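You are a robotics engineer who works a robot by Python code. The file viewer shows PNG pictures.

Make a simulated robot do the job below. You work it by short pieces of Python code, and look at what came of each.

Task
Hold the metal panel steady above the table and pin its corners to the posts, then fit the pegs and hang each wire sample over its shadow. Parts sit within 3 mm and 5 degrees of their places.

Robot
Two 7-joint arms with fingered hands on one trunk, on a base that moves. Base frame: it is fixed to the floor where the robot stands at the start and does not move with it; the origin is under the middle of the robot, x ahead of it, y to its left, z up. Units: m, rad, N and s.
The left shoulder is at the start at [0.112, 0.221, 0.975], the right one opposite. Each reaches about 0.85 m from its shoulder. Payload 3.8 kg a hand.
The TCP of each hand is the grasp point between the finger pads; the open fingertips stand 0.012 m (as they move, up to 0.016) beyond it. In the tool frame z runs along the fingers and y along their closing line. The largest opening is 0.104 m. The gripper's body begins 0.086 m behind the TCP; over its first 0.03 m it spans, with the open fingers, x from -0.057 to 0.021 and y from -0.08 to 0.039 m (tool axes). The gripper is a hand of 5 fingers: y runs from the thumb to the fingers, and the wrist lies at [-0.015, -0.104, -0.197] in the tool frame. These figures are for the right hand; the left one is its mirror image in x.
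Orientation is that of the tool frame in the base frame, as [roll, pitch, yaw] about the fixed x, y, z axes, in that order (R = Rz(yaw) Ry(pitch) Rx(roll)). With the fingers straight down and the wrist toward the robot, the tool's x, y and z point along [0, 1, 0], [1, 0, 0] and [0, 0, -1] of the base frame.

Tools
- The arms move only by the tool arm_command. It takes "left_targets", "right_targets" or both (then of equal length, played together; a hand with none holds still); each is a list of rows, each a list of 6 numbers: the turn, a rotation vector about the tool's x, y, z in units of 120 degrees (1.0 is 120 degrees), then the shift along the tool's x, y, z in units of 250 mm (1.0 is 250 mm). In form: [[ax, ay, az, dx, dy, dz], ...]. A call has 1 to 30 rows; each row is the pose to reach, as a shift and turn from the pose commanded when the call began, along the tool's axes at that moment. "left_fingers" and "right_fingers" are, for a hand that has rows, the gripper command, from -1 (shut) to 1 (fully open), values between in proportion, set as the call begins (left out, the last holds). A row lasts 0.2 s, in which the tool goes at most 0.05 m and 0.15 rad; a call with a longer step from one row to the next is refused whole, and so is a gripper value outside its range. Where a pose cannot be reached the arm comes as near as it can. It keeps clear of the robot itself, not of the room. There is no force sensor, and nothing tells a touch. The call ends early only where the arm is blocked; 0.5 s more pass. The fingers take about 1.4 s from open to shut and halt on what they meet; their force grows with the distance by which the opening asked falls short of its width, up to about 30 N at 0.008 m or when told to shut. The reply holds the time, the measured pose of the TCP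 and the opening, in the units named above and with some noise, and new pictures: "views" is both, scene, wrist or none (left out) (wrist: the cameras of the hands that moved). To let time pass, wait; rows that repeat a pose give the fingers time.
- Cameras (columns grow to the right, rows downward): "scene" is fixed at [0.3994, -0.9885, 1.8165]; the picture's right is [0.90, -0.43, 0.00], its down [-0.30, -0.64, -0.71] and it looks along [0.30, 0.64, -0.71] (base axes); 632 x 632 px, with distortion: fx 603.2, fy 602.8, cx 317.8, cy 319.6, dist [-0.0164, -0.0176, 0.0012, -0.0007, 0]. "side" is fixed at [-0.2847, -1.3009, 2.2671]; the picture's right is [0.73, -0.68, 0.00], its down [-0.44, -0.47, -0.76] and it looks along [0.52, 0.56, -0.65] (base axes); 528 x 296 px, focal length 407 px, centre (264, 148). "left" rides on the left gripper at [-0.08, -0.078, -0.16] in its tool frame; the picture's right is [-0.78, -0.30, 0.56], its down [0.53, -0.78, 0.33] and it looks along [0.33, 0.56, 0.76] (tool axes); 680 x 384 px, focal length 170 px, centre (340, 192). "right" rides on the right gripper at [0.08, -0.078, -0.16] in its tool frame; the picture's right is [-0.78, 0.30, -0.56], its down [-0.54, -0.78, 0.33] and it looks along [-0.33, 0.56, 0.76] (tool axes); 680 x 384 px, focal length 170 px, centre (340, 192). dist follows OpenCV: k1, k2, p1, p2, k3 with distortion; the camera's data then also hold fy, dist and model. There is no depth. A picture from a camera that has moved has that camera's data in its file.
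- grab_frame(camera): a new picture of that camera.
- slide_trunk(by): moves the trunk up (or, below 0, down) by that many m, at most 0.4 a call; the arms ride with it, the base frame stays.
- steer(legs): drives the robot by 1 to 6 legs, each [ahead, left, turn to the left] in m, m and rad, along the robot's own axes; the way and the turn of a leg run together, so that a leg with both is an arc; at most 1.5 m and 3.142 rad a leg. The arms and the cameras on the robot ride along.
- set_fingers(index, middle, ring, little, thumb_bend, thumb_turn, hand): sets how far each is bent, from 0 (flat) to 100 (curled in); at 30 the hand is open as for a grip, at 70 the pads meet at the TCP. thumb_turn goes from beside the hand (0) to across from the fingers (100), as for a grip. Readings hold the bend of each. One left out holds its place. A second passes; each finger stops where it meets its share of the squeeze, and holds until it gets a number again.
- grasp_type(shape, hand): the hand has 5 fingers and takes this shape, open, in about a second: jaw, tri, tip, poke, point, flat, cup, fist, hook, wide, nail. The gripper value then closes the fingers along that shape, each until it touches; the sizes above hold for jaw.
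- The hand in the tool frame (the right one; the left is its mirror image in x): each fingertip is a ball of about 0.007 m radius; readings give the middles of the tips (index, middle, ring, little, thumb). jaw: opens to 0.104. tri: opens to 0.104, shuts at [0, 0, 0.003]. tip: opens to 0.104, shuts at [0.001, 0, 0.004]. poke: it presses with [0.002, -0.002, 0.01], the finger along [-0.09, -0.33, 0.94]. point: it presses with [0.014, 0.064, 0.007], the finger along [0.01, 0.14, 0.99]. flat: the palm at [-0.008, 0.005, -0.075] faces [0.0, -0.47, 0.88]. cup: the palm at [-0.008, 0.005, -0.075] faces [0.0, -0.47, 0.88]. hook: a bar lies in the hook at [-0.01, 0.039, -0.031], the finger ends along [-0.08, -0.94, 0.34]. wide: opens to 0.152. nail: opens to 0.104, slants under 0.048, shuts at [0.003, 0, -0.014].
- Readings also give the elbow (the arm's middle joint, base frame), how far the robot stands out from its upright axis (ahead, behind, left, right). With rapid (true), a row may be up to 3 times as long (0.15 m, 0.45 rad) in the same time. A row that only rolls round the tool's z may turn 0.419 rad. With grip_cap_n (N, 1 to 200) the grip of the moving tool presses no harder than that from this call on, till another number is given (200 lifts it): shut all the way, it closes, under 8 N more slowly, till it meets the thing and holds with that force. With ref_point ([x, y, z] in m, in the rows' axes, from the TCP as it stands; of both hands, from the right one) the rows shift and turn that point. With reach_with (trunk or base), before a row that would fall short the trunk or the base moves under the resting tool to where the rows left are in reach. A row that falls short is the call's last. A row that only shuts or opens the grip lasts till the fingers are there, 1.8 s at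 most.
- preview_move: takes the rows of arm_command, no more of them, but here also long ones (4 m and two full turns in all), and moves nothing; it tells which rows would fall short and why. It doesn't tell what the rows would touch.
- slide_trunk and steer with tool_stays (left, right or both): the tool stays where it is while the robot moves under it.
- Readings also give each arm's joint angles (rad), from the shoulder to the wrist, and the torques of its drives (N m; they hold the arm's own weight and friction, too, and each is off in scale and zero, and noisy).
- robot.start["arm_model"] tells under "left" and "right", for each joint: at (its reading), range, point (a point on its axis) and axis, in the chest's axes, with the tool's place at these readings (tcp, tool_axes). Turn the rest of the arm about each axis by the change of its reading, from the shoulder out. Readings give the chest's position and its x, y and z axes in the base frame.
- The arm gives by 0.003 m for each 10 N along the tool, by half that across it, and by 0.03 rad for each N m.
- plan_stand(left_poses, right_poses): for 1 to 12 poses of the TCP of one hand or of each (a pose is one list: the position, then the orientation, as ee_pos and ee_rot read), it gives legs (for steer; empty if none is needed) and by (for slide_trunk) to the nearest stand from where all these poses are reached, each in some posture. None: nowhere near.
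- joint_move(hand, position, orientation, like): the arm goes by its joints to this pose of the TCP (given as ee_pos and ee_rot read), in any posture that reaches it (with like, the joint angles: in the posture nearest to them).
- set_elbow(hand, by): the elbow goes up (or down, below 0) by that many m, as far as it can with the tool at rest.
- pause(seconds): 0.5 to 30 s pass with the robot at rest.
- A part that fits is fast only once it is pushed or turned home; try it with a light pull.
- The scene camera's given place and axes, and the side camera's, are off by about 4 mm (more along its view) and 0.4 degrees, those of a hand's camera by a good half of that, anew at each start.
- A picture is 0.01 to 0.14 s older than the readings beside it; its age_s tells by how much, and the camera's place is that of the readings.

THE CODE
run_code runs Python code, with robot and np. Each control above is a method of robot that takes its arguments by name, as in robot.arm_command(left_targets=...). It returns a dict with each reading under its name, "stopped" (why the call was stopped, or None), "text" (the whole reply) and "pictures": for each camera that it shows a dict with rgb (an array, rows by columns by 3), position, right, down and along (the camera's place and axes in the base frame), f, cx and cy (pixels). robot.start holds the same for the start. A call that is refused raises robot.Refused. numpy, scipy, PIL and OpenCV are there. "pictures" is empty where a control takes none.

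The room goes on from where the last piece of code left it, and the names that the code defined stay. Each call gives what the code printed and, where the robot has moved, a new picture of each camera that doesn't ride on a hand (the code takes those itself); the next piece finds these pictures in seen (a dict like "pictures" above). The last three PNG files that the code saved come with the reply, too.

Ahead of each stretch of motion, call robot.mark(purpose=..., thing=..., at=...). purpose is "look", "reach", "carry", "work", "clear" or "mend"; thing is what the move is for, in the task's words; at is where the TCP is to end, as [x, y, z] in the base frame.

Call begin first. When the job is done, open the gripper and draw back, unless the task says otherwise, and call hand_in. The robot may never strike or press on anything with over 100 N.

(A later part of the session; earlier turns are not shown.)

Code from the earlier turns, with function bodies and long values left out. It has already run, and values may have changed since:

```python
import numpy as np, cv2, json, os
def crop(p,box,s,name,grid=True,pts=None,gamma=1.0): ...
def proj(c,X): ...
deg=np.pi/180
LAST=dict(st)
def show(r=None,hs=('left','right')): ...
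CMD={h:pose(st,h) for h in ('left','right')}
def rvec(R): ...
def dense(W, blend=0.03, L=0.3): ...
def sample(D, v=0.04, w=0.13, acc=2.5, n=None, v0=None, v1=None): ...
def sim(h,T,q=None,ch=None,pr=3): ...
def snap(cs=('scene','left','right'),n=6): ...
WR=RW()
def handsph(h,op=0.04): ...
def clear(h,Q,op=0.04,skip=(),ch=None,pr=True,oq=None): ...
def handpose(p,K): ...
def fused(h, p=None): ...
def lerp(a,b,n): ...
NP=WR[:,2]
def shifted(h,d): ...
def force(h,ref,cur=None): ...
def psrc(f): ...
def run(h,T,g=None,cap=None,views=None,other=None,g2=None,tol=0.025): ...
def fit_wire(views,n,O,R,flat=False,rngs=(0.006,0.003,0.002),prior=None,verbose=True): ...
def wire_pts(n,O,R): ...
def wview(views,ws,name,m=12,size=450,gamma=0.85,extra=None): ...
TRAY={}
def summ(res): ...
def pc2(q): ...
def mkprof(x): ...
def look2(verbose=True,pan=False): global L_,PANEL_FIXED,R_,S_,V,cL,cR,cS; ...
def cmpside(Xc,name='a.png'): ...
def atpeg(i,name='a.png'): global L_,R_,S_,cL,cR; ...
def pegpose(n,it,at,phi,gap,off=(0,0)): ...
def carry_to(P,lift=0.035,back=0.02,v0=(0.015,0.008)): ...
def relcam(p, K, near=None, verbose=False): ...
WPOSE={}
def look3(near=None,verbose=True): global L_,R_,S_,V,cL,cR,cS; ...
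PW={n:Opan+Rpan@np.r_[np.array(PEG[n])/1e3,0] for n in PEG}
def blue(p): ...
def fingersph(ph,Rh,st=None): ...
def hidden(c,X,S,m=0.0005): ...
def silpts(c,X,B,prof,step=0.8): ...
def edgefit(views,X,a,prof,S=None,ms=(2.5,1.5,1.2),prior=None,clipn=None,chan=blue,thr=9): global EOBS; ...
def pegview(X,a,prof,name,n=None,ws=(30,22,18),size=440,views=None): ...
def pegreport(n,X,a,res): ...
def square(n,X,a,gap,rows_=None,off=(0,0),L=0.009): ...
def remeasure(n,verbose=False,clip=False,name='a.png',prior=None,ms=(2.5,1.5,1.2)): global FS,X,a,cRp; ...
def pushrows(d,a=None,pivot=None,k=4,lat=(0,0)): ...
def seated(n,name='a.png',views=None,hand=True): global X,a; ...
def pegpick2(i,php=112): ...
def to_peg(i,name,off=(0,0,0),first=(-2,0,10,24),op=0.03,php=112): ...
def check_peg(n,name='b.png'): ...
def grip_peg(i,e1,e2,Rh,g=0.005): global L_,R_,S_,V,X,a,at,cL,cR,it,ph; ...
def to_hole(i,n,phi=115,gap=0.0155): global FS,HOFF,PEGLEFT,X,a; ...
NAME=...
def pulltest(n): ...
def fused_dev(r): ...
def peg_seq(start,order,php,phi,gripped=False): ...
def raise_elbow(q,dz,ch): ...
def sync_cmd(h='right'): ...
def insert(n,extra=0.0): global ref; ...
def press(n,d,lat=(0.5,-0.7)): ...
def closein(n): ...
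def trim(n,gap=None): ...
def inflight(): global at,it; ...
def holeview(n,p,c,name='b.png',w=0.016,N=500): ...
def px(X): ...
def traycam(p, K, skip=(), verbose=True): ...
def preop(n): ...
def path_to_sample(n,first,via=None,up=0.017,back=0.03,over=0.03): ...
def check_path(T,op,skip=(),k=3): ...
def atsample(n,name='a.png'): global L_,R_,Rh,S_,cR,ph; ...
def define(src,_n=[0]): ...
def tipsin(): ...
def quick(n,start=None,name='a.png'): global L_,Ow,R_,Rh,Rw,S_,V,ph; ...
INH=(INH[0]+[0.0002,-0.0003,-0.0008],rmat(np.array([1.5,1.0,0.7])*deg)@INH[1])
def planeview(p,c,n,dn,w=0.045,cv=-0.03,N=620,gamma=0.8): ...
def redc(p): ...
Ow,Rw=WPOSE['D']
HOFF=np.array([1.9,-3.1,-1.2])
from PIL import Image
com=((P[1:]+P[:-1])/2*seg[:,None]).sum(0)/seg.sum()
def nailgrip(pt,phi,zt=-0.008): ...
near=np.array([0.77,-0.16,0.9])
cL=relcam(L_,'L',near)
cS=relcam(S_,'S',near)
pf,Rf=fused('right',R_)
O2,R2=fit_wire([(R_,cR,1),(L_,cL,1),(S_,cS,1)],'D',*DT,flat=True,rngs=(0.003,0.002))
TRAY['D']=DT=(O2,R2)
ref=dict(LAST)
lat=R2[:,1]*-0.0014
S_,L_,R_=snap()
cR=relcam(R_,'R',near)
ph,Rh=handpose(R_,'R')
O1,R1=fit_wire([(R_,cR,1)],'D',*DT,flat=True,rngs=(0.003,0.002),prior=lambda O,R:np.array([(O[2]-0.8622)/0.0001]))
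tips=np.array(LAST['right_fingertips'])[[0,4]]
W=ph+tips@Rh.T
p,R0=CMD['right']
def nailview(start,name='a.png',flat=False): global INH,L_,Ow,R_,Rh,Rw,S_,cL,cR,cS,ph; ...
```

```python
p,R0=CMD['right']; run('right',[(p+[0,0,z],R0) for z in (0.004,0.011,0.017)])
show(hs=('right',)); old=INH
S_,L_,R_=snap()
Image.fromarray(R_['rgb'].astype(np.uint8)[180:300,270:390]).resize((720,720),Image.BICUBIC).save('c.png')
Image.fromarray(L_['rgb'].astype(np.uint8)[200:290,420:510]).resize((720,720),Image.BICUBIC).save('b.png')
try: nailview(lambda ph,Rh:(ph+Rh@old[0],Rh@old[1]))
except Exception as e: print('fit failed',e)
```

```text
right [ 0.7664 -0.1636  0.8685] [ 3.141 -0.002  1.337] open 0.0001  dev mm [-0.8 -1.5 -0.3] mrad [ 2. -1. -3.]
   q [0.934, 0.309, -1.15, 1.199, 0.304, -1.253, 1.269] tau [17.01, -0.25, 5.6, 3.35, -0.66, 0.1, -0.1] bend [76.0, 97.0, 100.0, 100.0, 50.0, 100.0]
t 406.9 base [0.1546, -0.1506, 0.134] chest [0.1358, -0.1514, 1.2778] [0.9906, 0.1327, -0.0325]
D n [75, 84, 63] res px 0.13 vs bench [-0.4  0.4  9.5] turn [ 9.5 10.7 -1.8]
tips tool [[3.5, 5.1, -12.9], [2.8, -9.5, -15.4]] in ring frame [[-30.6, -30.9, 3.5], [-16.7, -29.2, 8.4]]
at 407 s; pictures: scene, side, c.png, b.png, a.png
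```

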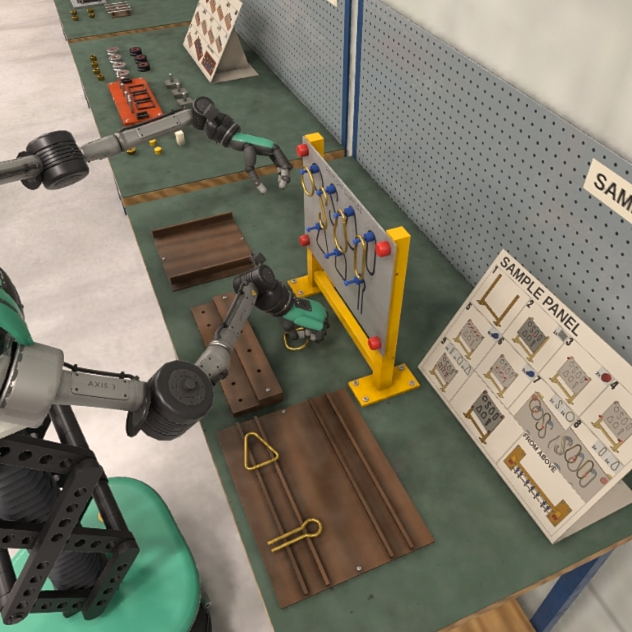

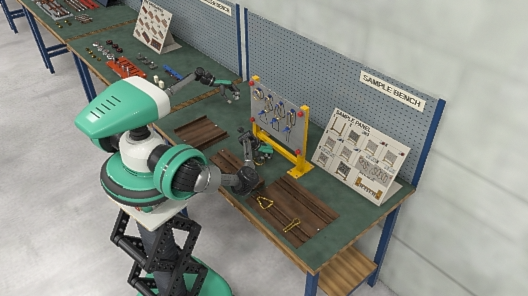

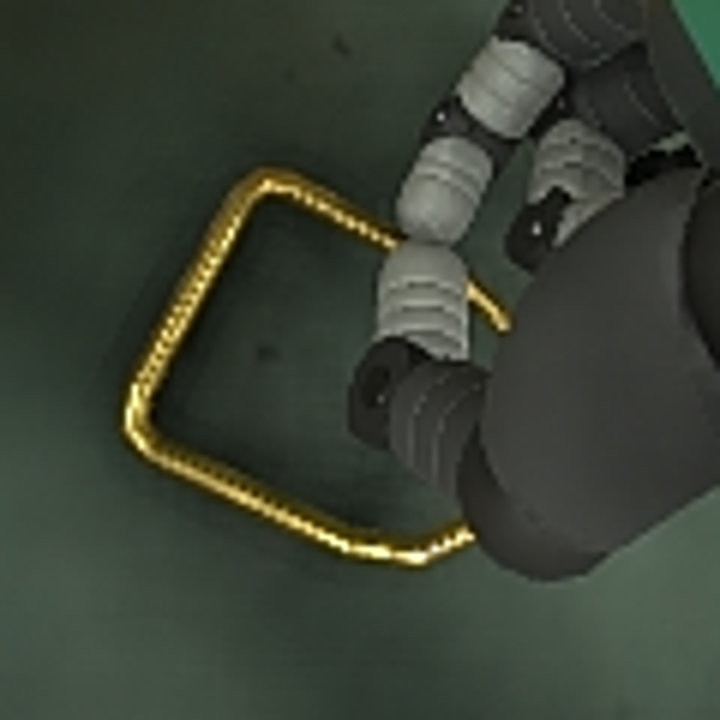

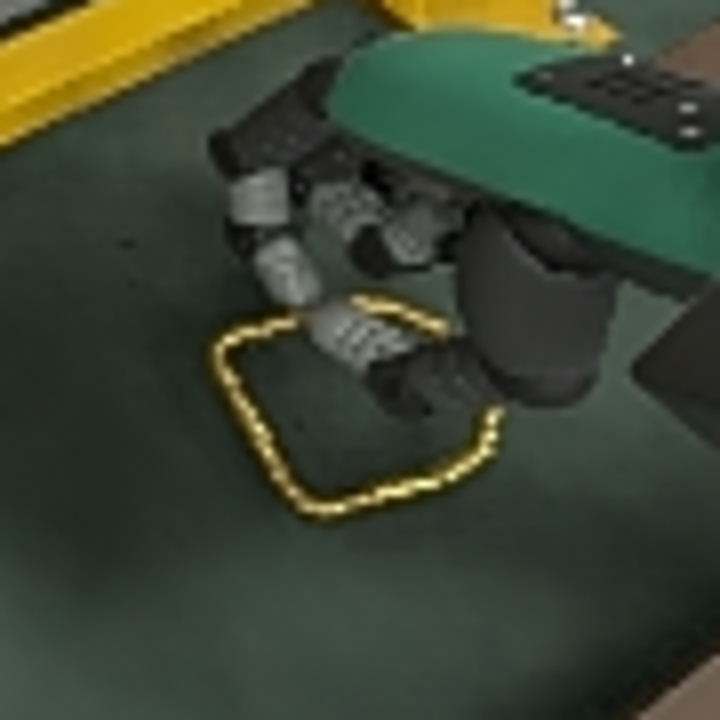

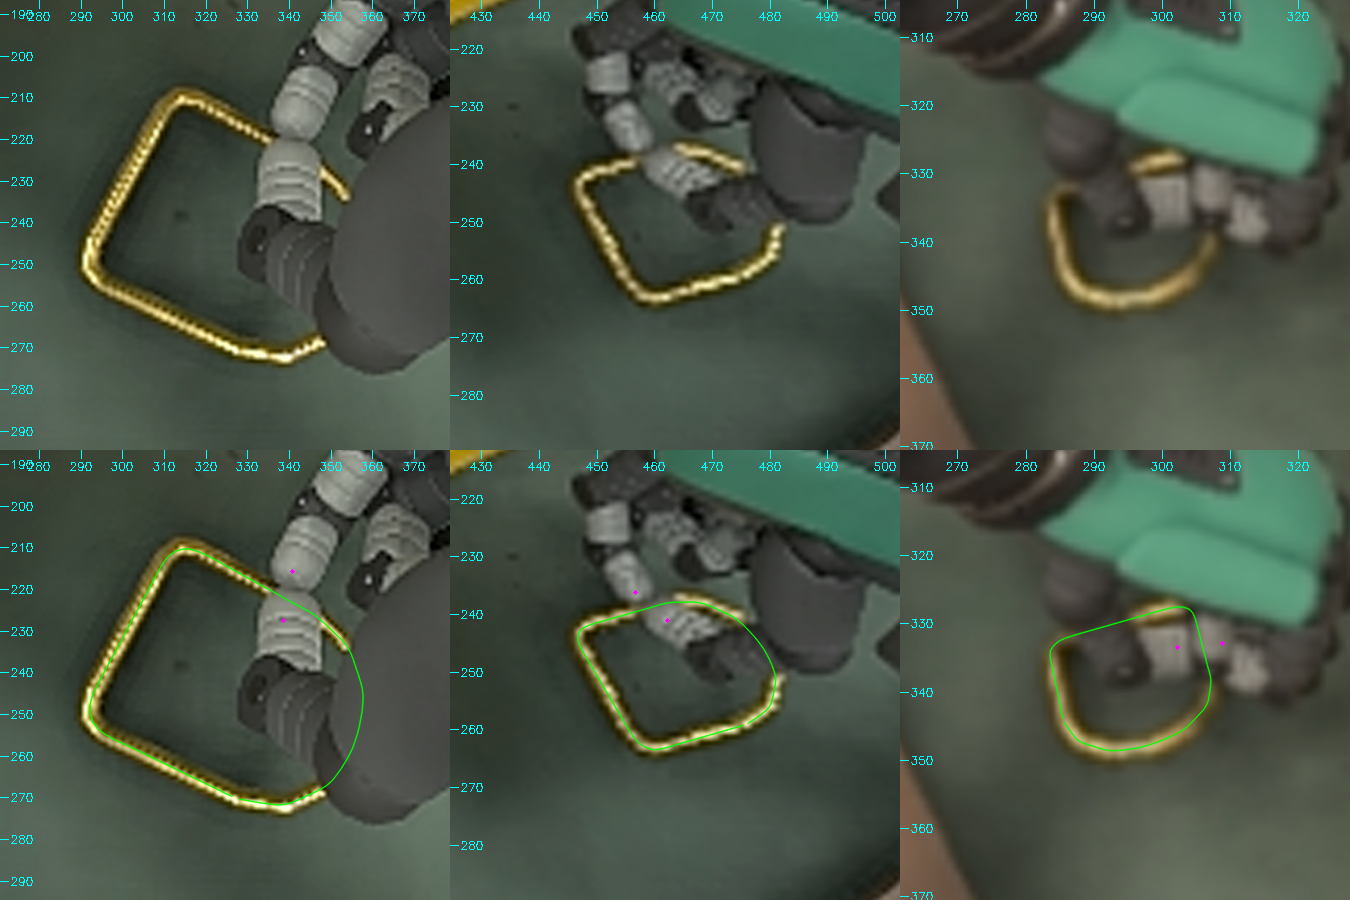

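```python
p,R0=CMD['right']; run('right',[(p+[0,0,z],R0) for z in (0.004,0.010,0.015)])
show(hs=('right',)); old=INH
S_,L_,R_=snap()
Image.fromarray(R_['rgb'].astype(np.uint8)[180:300,270:390]).resize((720,720),Image.BICUBIC).save('c.png')
Image.fromarray(L_['rgb'].astype(np.uint8)[200:290,420:510]).resize((720,720),Image.BICUBIC).save('b.png')
try: nailview(lambda ph,Rh:(ph+Rh@old[0],Rh@old[1]))
except Exception as e: print('fit failed',e)
```

```text
right [ 0.7675 -0.1622  0.8826] [ 3.141 -0.002  1.337] open 0.0001  dev mm [ 0.3 -0.1 -1.2] mrad [ 2. -1. -3.]
   q [0.946, 0.319, -1.136, 1.232, 0.314, -1.286, 1.257] tau [17.04, 0.09, 5.8, 3.7, -0.64, 0.12, -0.09] bend [76.0, 100.0, 100.0, 100.0, 50.0, 100.0]
t 407.9 base [0.1546, -0.1506, 0.134] chest [0.1358, -0.1514, 1.2778] [0.9906, 0.1327, -0.0325]
D n [74, 85, 72] res px 0.12 vs bench [ 0.4  0.1 22.3] turn [10.9 15.5 -1.1]
tips tool [[4.0, 4.9, -14.4], [2.8, -9.5, -15.4]] in ring frame [[-31.1, -31.0, 4.4], [-17.5, -29.1, 8.9]]
at 408 s; pictures: scene, side, c.png, b.png, a.png
```

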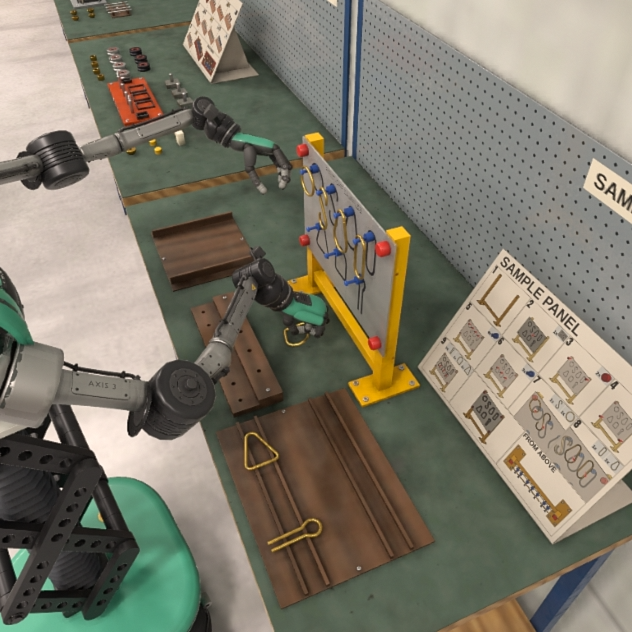

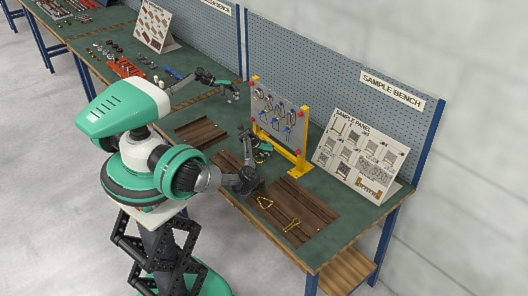

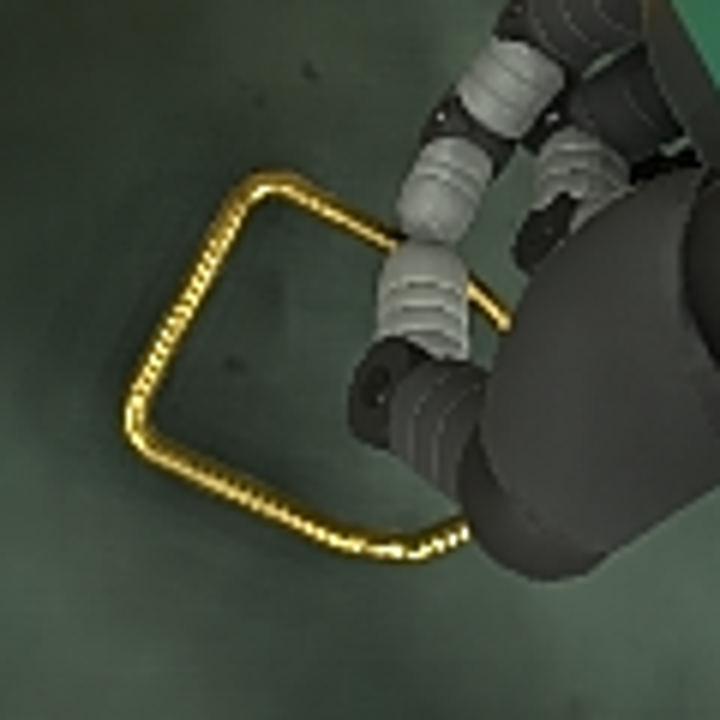

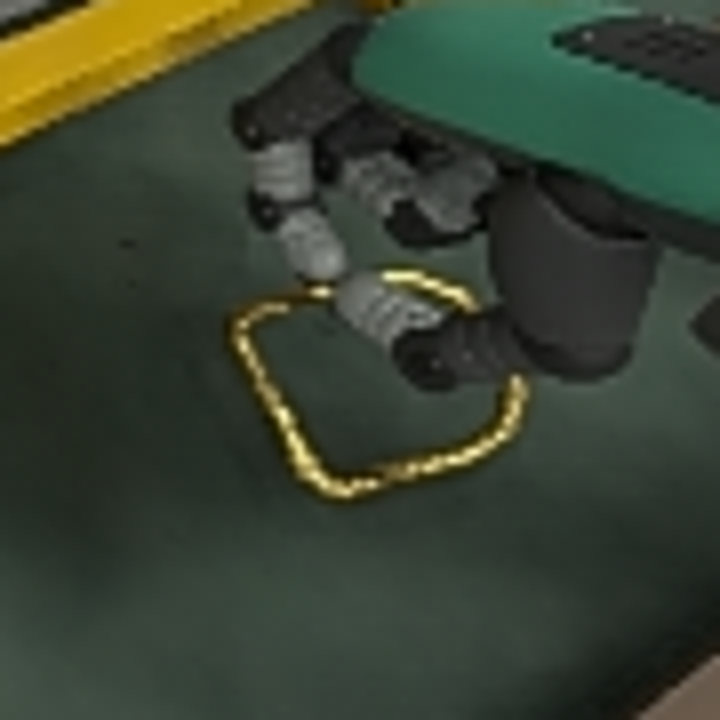

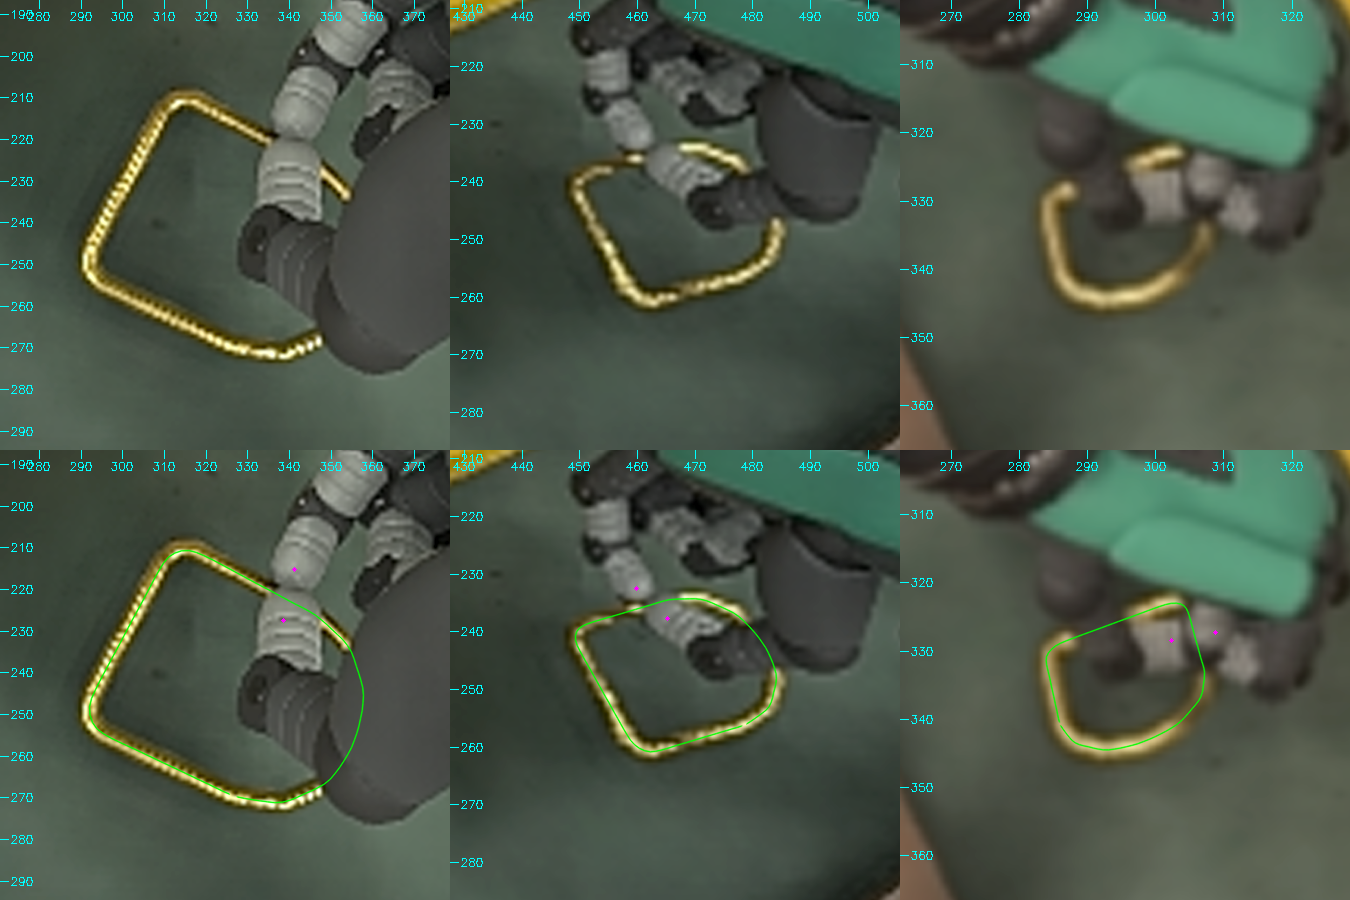

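```python
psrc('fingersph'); print(HOFF)
handsph_tri=handsph
def handsph_nail(h,op=0.005):
    if h=='left': return handsph_tri(h,op)
    S=[]; y=op/2+0.006
    def seg(a,b,r0,r1,n):
        for t in np.linspace(0,1,n): S.append(np.r_[np.array(a)+(np.array(b)-np.array(a))*t,r0+(r1-r0)*t])
    seg([.004,y,-.014],[.005,y+.016,-.021],.007,.008,3); seg([.005,y+.016,-.021],[.007,y+.033,-.04],.008,.011,3); seg([.007,y+.033,-.04],[.008,.03,-.078],.011,.012,3)
    seg([.003,-y-.002,-.015],[.003,-y-.027,-.02],.008,.011,3); seg([.003,-y-.027,-.02],[.005,-.04,-.05],.011,.014,3); seg([.005,-.04,-.05],[.005,-.027,-.09],.016,.018,3)
    for x in (-0.009,-0.027,-0.044): seg([x,0.028,-0.075],[x,0.018,-0.028],.011,.011,3); seg([x,0.018,-0.028],[x,-0.008,-0.042],.010,.010,3)
    for x in (0.003,-0.017,-0.038): seg([x,0.02,-0.09],[x*0.6-0.006,-0.045,-0.12],.021,.026,3)
    seg([-0.015,-0.06,-0.138],[-0.015,-0.104,-0.197],.038,.042,4); S.append(np.r_[0.088,-0.088,-0.175,0.027]); return np.array(S)
handsph=handsph_nail
HOFF0=HOFF.copy()
T=retime(carry_on('D',lift=0.015,out=0.02,dv=7,dn=27)); c,ok=check_path(T,0.002,k=0); cw=wire_clear('D',T)
hg=hand_for(*restframe('D')); T2=lerp(T[-1],hg,4); Q=sim('right',T+T2,pr=0); clear('right',Q[-4:],0.015); print(np.round(Q[-1],2),np.round(hg[1].T@WR,2))
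S=handsph('right'); Wd=np.c_[ph+S[:,:3]@Rh.T]
tl=[]
for p_,c_ in ((R_,cR),(L_,cL),(S_,cS)):
    U=proj(c_,Wd); ce=proj(c_,np.array([ph]))[0]; w=60; box=np.r_[np.round(ce)-w,np.round(ce)+w]; s=450/(2*w); im=cv2.resize(crop(p_,box,s,None,gamma=0.8),(450,450))
    for u,X_,r_ in zip(U,Wd,S[:,3]):
        rr=np.linalg.norm(proj(c_,np.array([X_+c_['R'][:,0]*r_]))[0]-u)*s; cv2.circle(im,(int((u[0]-box[0]+.5)*s),int((u[1]-box[1]+.5)*s)),int(rr),(255,0,255),1)
    tl.append(im)
Image.fromarray(np.hstack(tl)).save('a.png')
```

```text
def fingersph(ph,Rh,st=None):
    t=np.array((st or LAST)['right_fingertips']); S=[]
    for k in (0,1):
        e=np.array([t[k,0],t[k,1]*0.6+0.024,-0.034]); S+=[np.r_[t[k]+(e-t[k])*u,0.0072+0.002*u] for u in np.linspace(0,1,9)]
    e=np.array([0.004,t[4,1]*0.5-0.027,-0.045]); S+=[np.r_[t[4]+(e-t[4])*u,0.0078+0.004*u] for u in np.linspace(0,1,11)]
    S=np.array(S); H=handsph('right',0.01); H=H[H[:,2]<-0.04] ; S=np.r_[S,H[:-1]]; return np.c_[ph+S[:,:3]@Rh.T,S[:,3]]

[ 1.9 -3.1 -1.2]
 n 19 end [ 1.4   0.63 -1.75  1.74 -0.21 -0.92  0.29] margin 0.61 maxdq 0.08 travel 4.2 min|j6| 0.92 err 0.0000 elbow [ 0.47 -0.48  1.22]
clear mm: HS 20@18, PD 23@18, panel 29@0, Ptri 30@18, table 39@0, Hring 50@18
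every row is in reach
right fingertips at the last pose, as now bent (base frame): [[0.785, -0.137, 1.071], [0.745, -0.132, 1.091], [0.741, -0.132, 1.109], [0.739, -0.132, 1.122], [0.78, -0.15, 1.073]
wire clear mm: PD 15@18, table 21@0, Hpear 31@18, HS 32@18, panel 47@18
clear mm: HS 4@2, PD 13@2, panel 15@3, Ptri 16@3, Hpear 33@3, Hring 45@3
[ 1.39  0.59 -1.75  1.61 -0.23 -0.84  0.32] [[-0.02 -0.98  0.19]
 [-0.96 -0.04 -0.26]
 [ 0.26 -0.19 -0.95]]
at 408 s; pictures: scene, side, a.png
```

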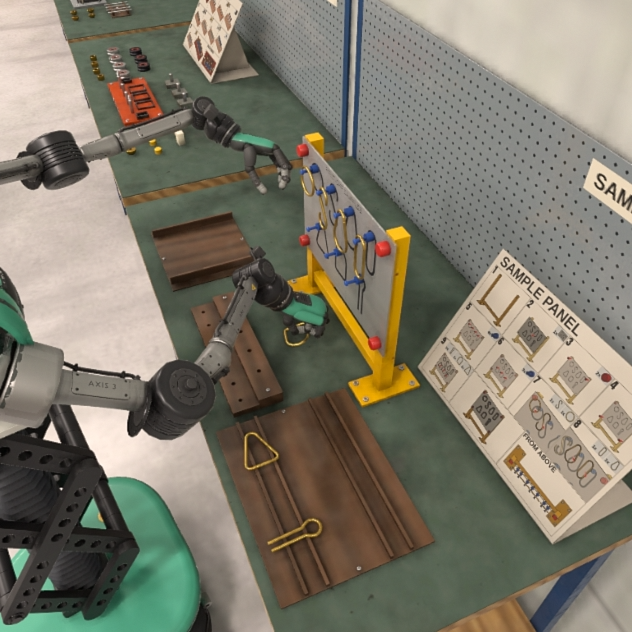

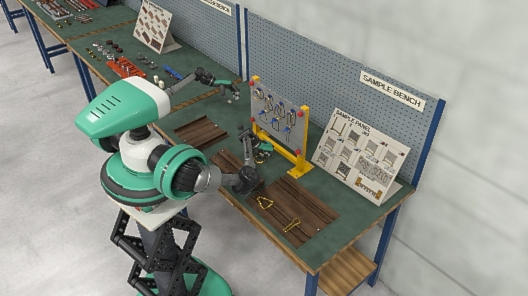

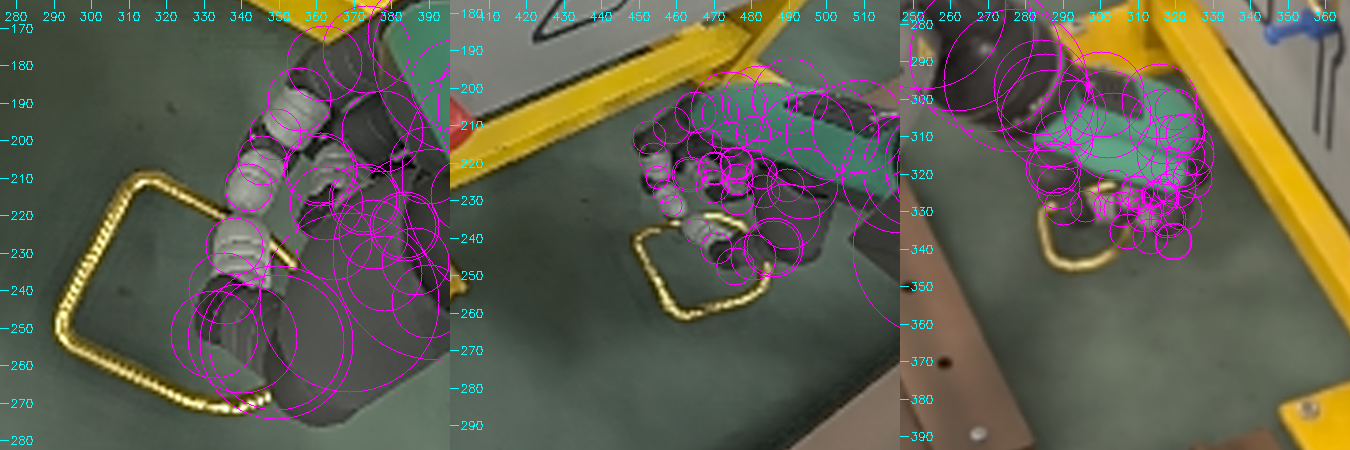

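```python
def fingersph_nail(ph,Rh,st=None):
    S=handsph_nail('right',0.001)[:-1]; S[:,3]*=0.95; A=[S]
    for a,b in zip(S[:17],S[1:18]):
        if np.linalg.norm(a[:3]-b[:3])<0.02: A.append([(a+b)/2])
    S=np.concatenate(A); return np.c_[ph+S[:,:3]@Rh.T,S[:,3]]
fingersph_tri=fingersph; fingersph=fingersph_nail
HOFF=np.array([0.8,-1.5,-0.6])
P=hand_for(*restframe('D',6,28)); P=(P[0]-WR@HOFF/1e3,P[1]); p,R0=CMD['right']; A=(p+[0,0,0.015],R0); B=(P[0]+NP*0.02,P[1])
T=sample(dense([CMD['right'],A,bulge(A,B,0.015),B,P],[0.02,0.12,0.02]),v=0.03,w=0.10,acc=3,v1=(0.010,0.005))
c,ok=check_path(T,0.002,k=0); cw=wire_clear('D',T); assert ok and c>0.01 and cw>0.008 and len(T)<=30
robot.mark(purpose='mend',thing='wire sample: '+NAME['D']+' (back to its peg)',at=[float(x) for x in hg[0]])
run('right',T); show(hs=('right',)); print(np.round(np.array(LAST['right_fingertips'])[[0,4]]*1e3,1).tolist())
S_,L_,R_=snap()
Image.fromarray(R_['rgb'].astype(np.uint8)[130:310,250:430]).resize((900,900),Image.BICUBIC).save('c.png')
Image.fromarray(L_['rgb'].astype(np.uint8)[90:230,440:580]).resize((840,840),Image.BICUBIC).save('b.png')
try: t,w=atpanel('D')
except Exception as e: print('fit failed',e)
```

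```text
n 25 end [ 1.4   0.63 -1.76  1.74 -0.21 -0.92  0.3 ] margin 0.63 maxdq 0.06 travel 4.1 min|j6| 0.92 err 0.0000 elbow [ 0.47 -0.48  1.22]
clear mm: HS 20@24, PD 24@24, panel 29@1, Ptri 32@24, table 36@0, Hpear 52@24
every row is in reach
right fingertips at the last pose, as now bent (base frame): [[0.785, -0.138, 1.068], [0.745, -0.133, 1.088], [0.741, -0.133, 1.106], [0.738, -0.133, 1.119], [0.78, -0.151, 1.07]
wire clear mm: PD 15@24, table 17@0, Hpear 33@24, HS 34@24, panel 47@24
right [ 0.7972 -0.1474  1.0697] [-2.971  1.381  2.994] open 0.0001  dev mm [-0.4 -0.1 -0.8] mrad [ 3. -1. -9.]
   q [1.398, 0.632, -1.759, 1.74, -0.211, -0.932, 0.302] tau [15.44, 0.01, 8.11, 0.46, -1.06, -0.23, 0.02] bend [76.0, 100.0, 100.0, 100.0, 50.0, 100.0]
t 413.3 base [0.1546, -0.1506, 0.134] chest [0.137, -0.152, 1.2785] [0.9906, 0.1327, -0.0327]
[[4.1, 4.7, -13.3], [2.8, -9.5, -15.4]]
D n [0, 100, 40] res 0.12 bias [-0.08 -0.06  0.21] sd twist 1.6 hand offset [ 4.1 -2.4  0.2] in hand [-27.5 -24.8  -7.3] turned [1.  0.8 0.5]
top wire vs rest (u,v,n) [ 3.2  4.6 28.5] turn deg [-0.6 -1.5 -0.5]
at 413 s; pictures: scene, side, c.png, b.png, a.png
```

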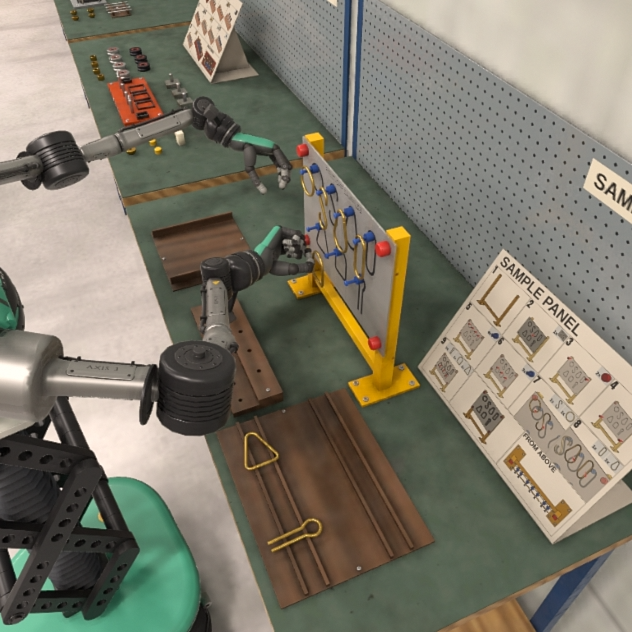

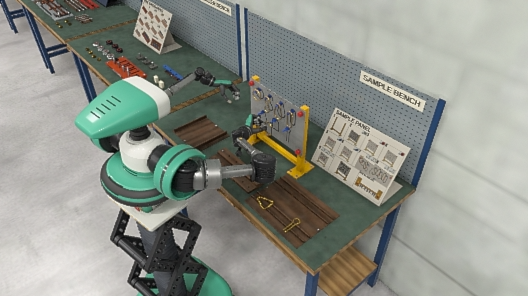

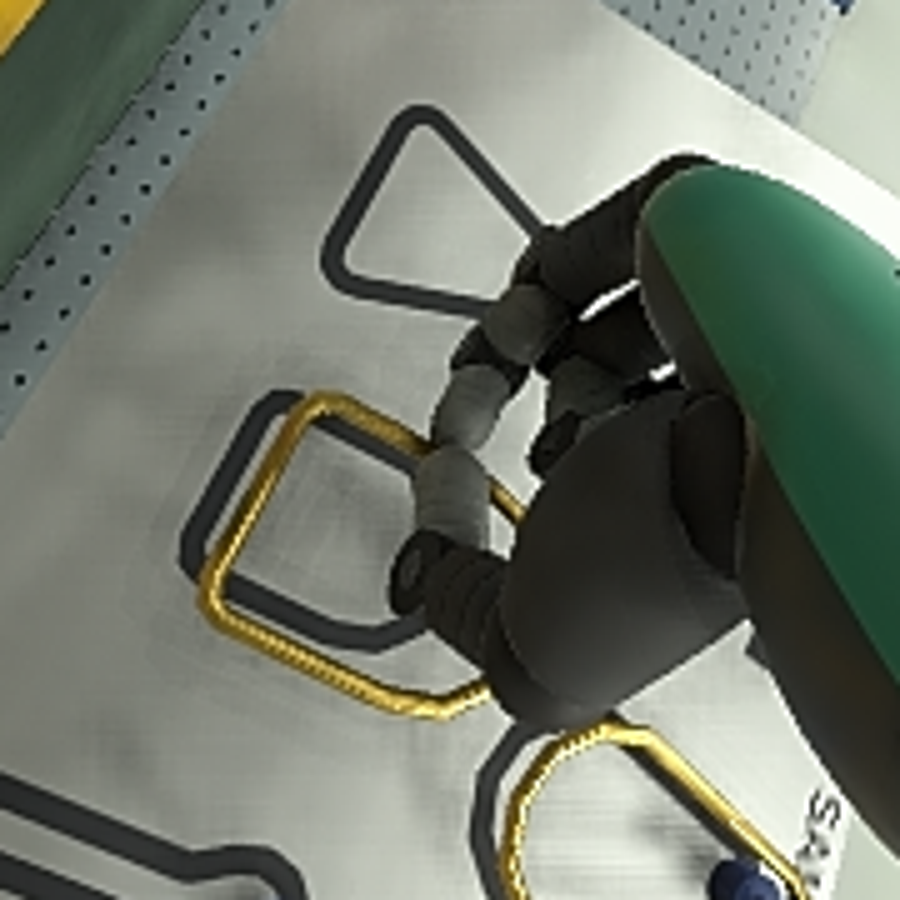

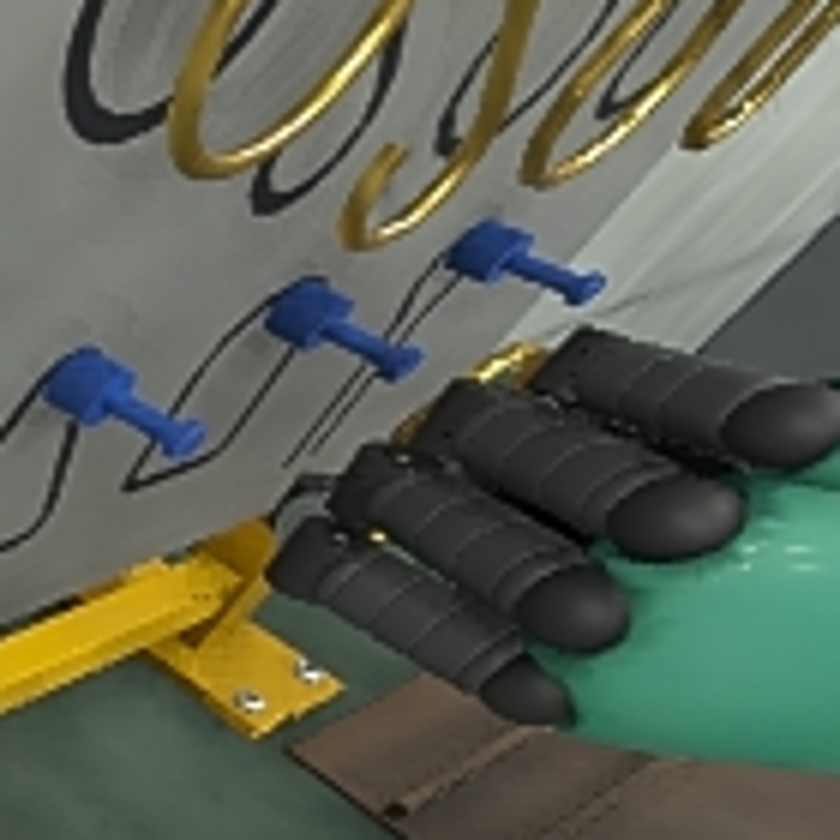

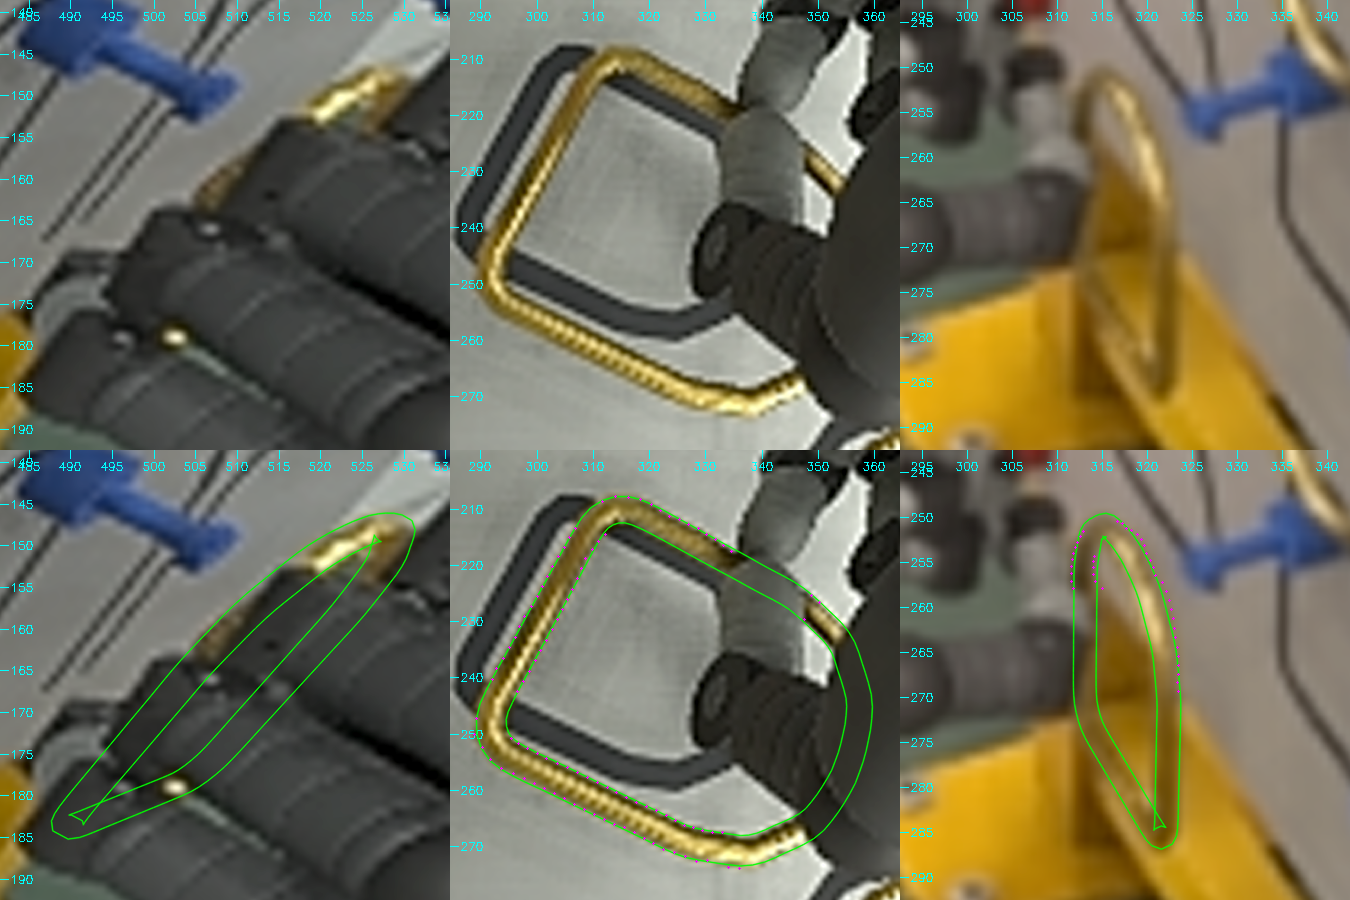

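```python
S=handsph('right'); Wd=np.c_[ph+S[:,:3]@Rh.T]
tl=[]
for p_,c_ in ((L_,cL),(S_,cS)):
    U=proj(c_,Wd); ce=proj(c_,np.array([ph]))[0]; w=55 if p_ is L_ else 40; box=np.r_[np.round(ce)-w,np.round(ce)+w]; s=700/(2*w); im=cv2.resize(crop(p_,box,s,None,gamma=0.7),(700,700))
    for k,(u,X_,r_) in enumerate(zip(U,Wd,S[:,3])):
        if 18<=k<36:
            rr=np.linalg.norm(proj(c_,np.array([X_+c_['R'][:,0]*r_]))[0]-u)*s; cv2.circle(im,(int((u[0]-box[0]+.5)*s),int((u[1]-box[1]+.5)*s)),int(rr),(255,0,255),1)
    tl.append(im)
Image.fromarray(np.hstack(tl)).save('a.png')
YAW=0.0
for hi,nn in ((6,13),(5.3,4.5),(0.3,0)):
    p1,R1=moved('D',-0.8,hi,nn); p1=p1+(ph-CMD['right'][0]); C=p1+S[:,:3]@R1.T
    for m in ('S','pear','ring'):
        Wp=wire_pts(m,*WPOSE[m]); d=np.linalg.norm(C[:,None]-Wp[None],axis=2)-S[:,3:4]-0.0025; i=np.unravel_index(d.argmin(),d.shape); print(hi,nn,m,'gap %.1f'%(d.min()*1e3),'sphere',i[0],np.round((C[i[0]]-PW['D'])@WR*1e3),np.round((Wp[i[1]]-PW['D'])@WR*1e3))
```

```text
6 13 S gap 8.0 sphere 32 [-47.  25.  41.] [-43.  35.  22.]
6 13 pear gap 47.9 sphere 35 [-25.  29.  60.] [16. 50. 21.]
6 13 ring gap 57.6 sphere 32 [-47.  25.  41.] [-96.  72.  20.]
5.3 4.5 S gap 1.6 sphere 32 [-47.  24.  32.] [-43.  35.  22.]
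5.3 4.5 pear gap 43.0 sphere 35 [-25.  28.  52.] [16. 50. 21.]
5.3 4.5 ring gap 53.8 sphere 31 [-57.  28.  53.] [-98.  71.  20.]
0.3 0 S gap 3.4 sphere 32 [-47.  19.  28.] [-43.  35.  22.]
0.3 0 pear gap 42.8 sphere 35 [-25.  23.  47.] [17. 48. 21.]
0.3 0 ring gap 55.1 sphere 31 [-57.  23.  49.] [-98.  71.  20.]
at 413 s; pictures: a.png
```

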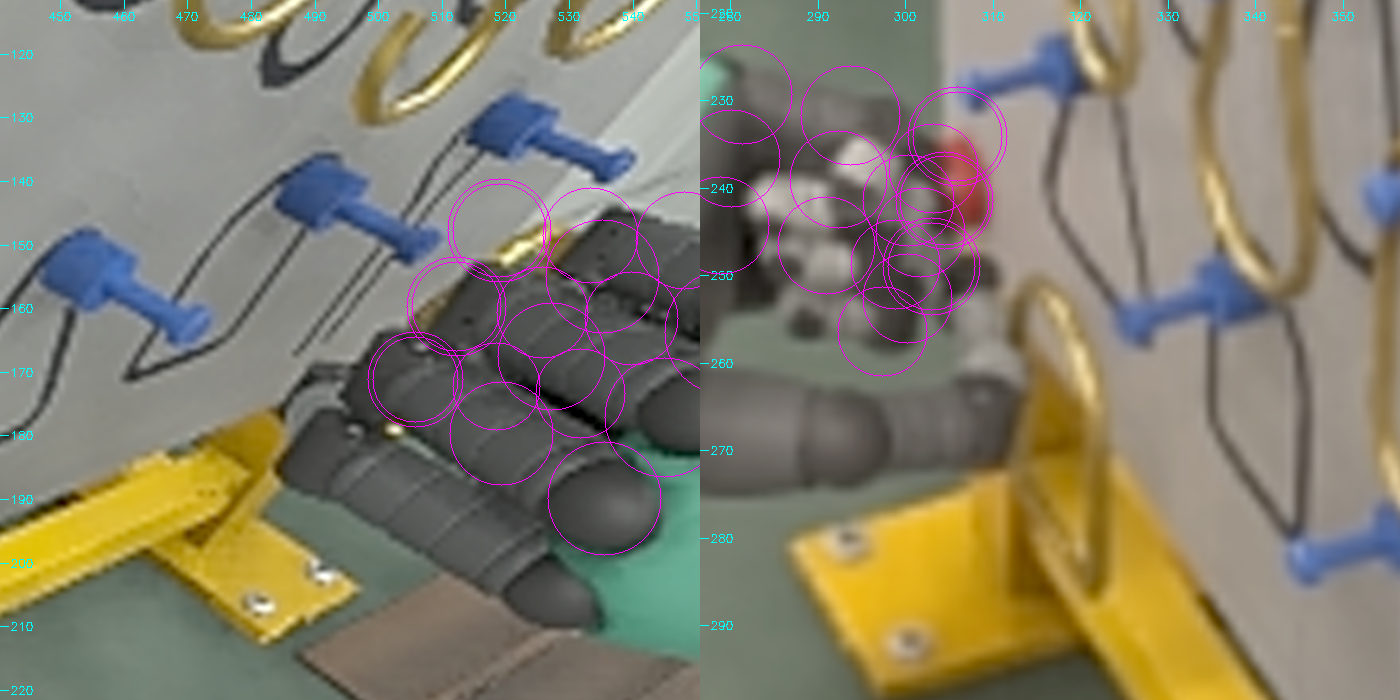

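```python
YAW=0.0; hook_on('D',dv=0.6,du=-0.6,hi=6.5)
show(hs=('right',)); t,w=atpanel('D')
```

```text
top wire vs rest (u,v,n) [ 3.2  4.6 28.5] turn deg [-0.6 -1.5 -0.5]
right [ 0.8259 -0.1454  1.0652] [-2.902  1.389  3.092] open 0.0001  dev mm [-0.1 -0.6 -1.1] mrad [-1.  3. -5.]
   q [1.405, 0.592, -1.77, 1.611, -0.236, -0.82, 0.328] tau [16.8, 0.61, 8.06, 0.61, -0.85, -0.35, -0.02] bend [76.0, 100.0, 100.0, 100.0, 50.0, 100.0]
t 414.7 base [0.1546, -0.1506, 0.134] chest [0.1362, -0.1525, 1.2773] [0.9906, 0.1327, -0.032]
D n [0, 49, 44] res 0.13 bias [-0.08 -0.05  0.21] sd twist 1.3 hand offset [ 4.3 -3.3 -0.8] in hand [-27.7 -25.2  -6.4] turned [0.1 1.7 0.6]
top wire vs rest (u,v,n) [ 0.2 -0.1 -2.1] turn deg [-1.6  0.1 -0.8]
at 415 s; pictures: scene, side, a.png
```

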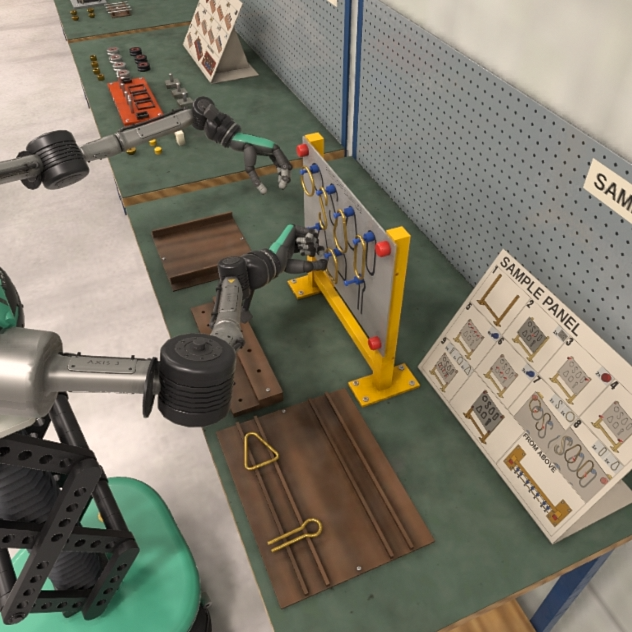

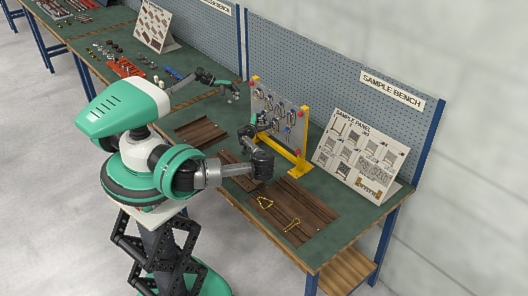

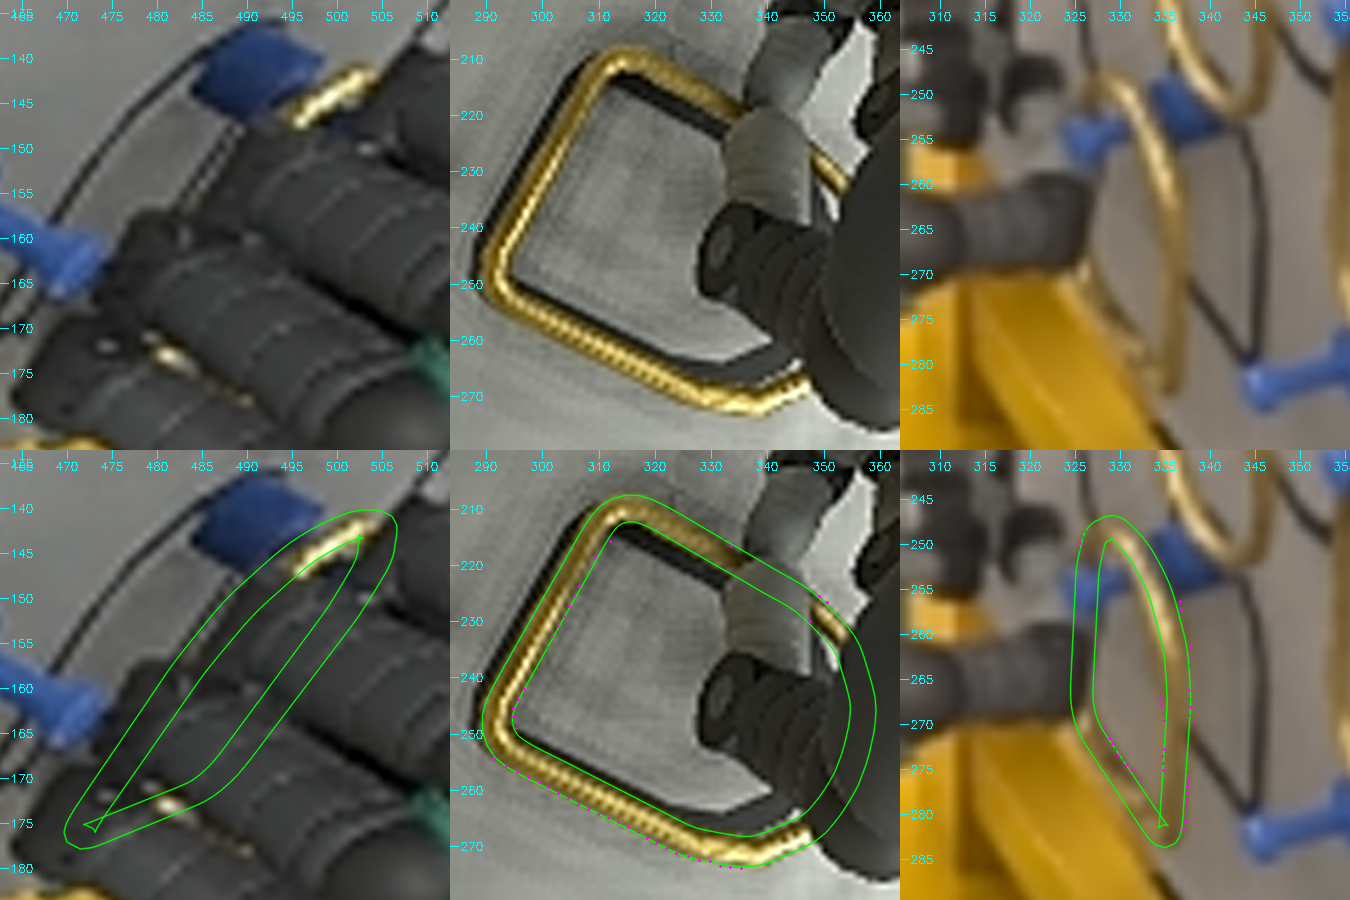

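```python
run('right',[shifted('right',(-0.3,0.7,0.7)),shifted('right',(-0.7,0.5,1.7)),shifted('right',(-0.7,0.0,1.7))])
show(hs=('right',)); t,w=atpanel('D')
```

```text
right [ 0.826  -0.1441  1.0664] [-2.902  1.389  3.094] open 0.0001  dev mm [ 1.7 -0.1  0.1] mrad [-1.  3. -3.]
   q [1.405, 0.592, -1.77, 1.616, -0.234, -0.824, 0.325] tau [16.91, 0.6, 8.05, 0.5, -0.82, -0.43, -0.06] bend [76.0, 100.0, 100.0, 100.0, 50.0, 100.0]
t 415.3 base [0.1546, -0.1506, 0.134] chest [0.1362, -0.1525, 1.2773] [0.9906, 0.1327, -0.0319]
D n [1, 50, 51] res 0.13 bias [-0.08 -0.04  0.21] sd twist 1.3 hand offset [ 4.  -2.5 -1.3] in hand [-27.8 -24.8  -6.2] turned [ 0.3  0.1 -1. ]
top wire vs rest (u,v,n) [-1.2  0.8 -1.1] turn deg [-2.  -0.1  0.2]
at 415 s; pictures: scene, side, a.png
```

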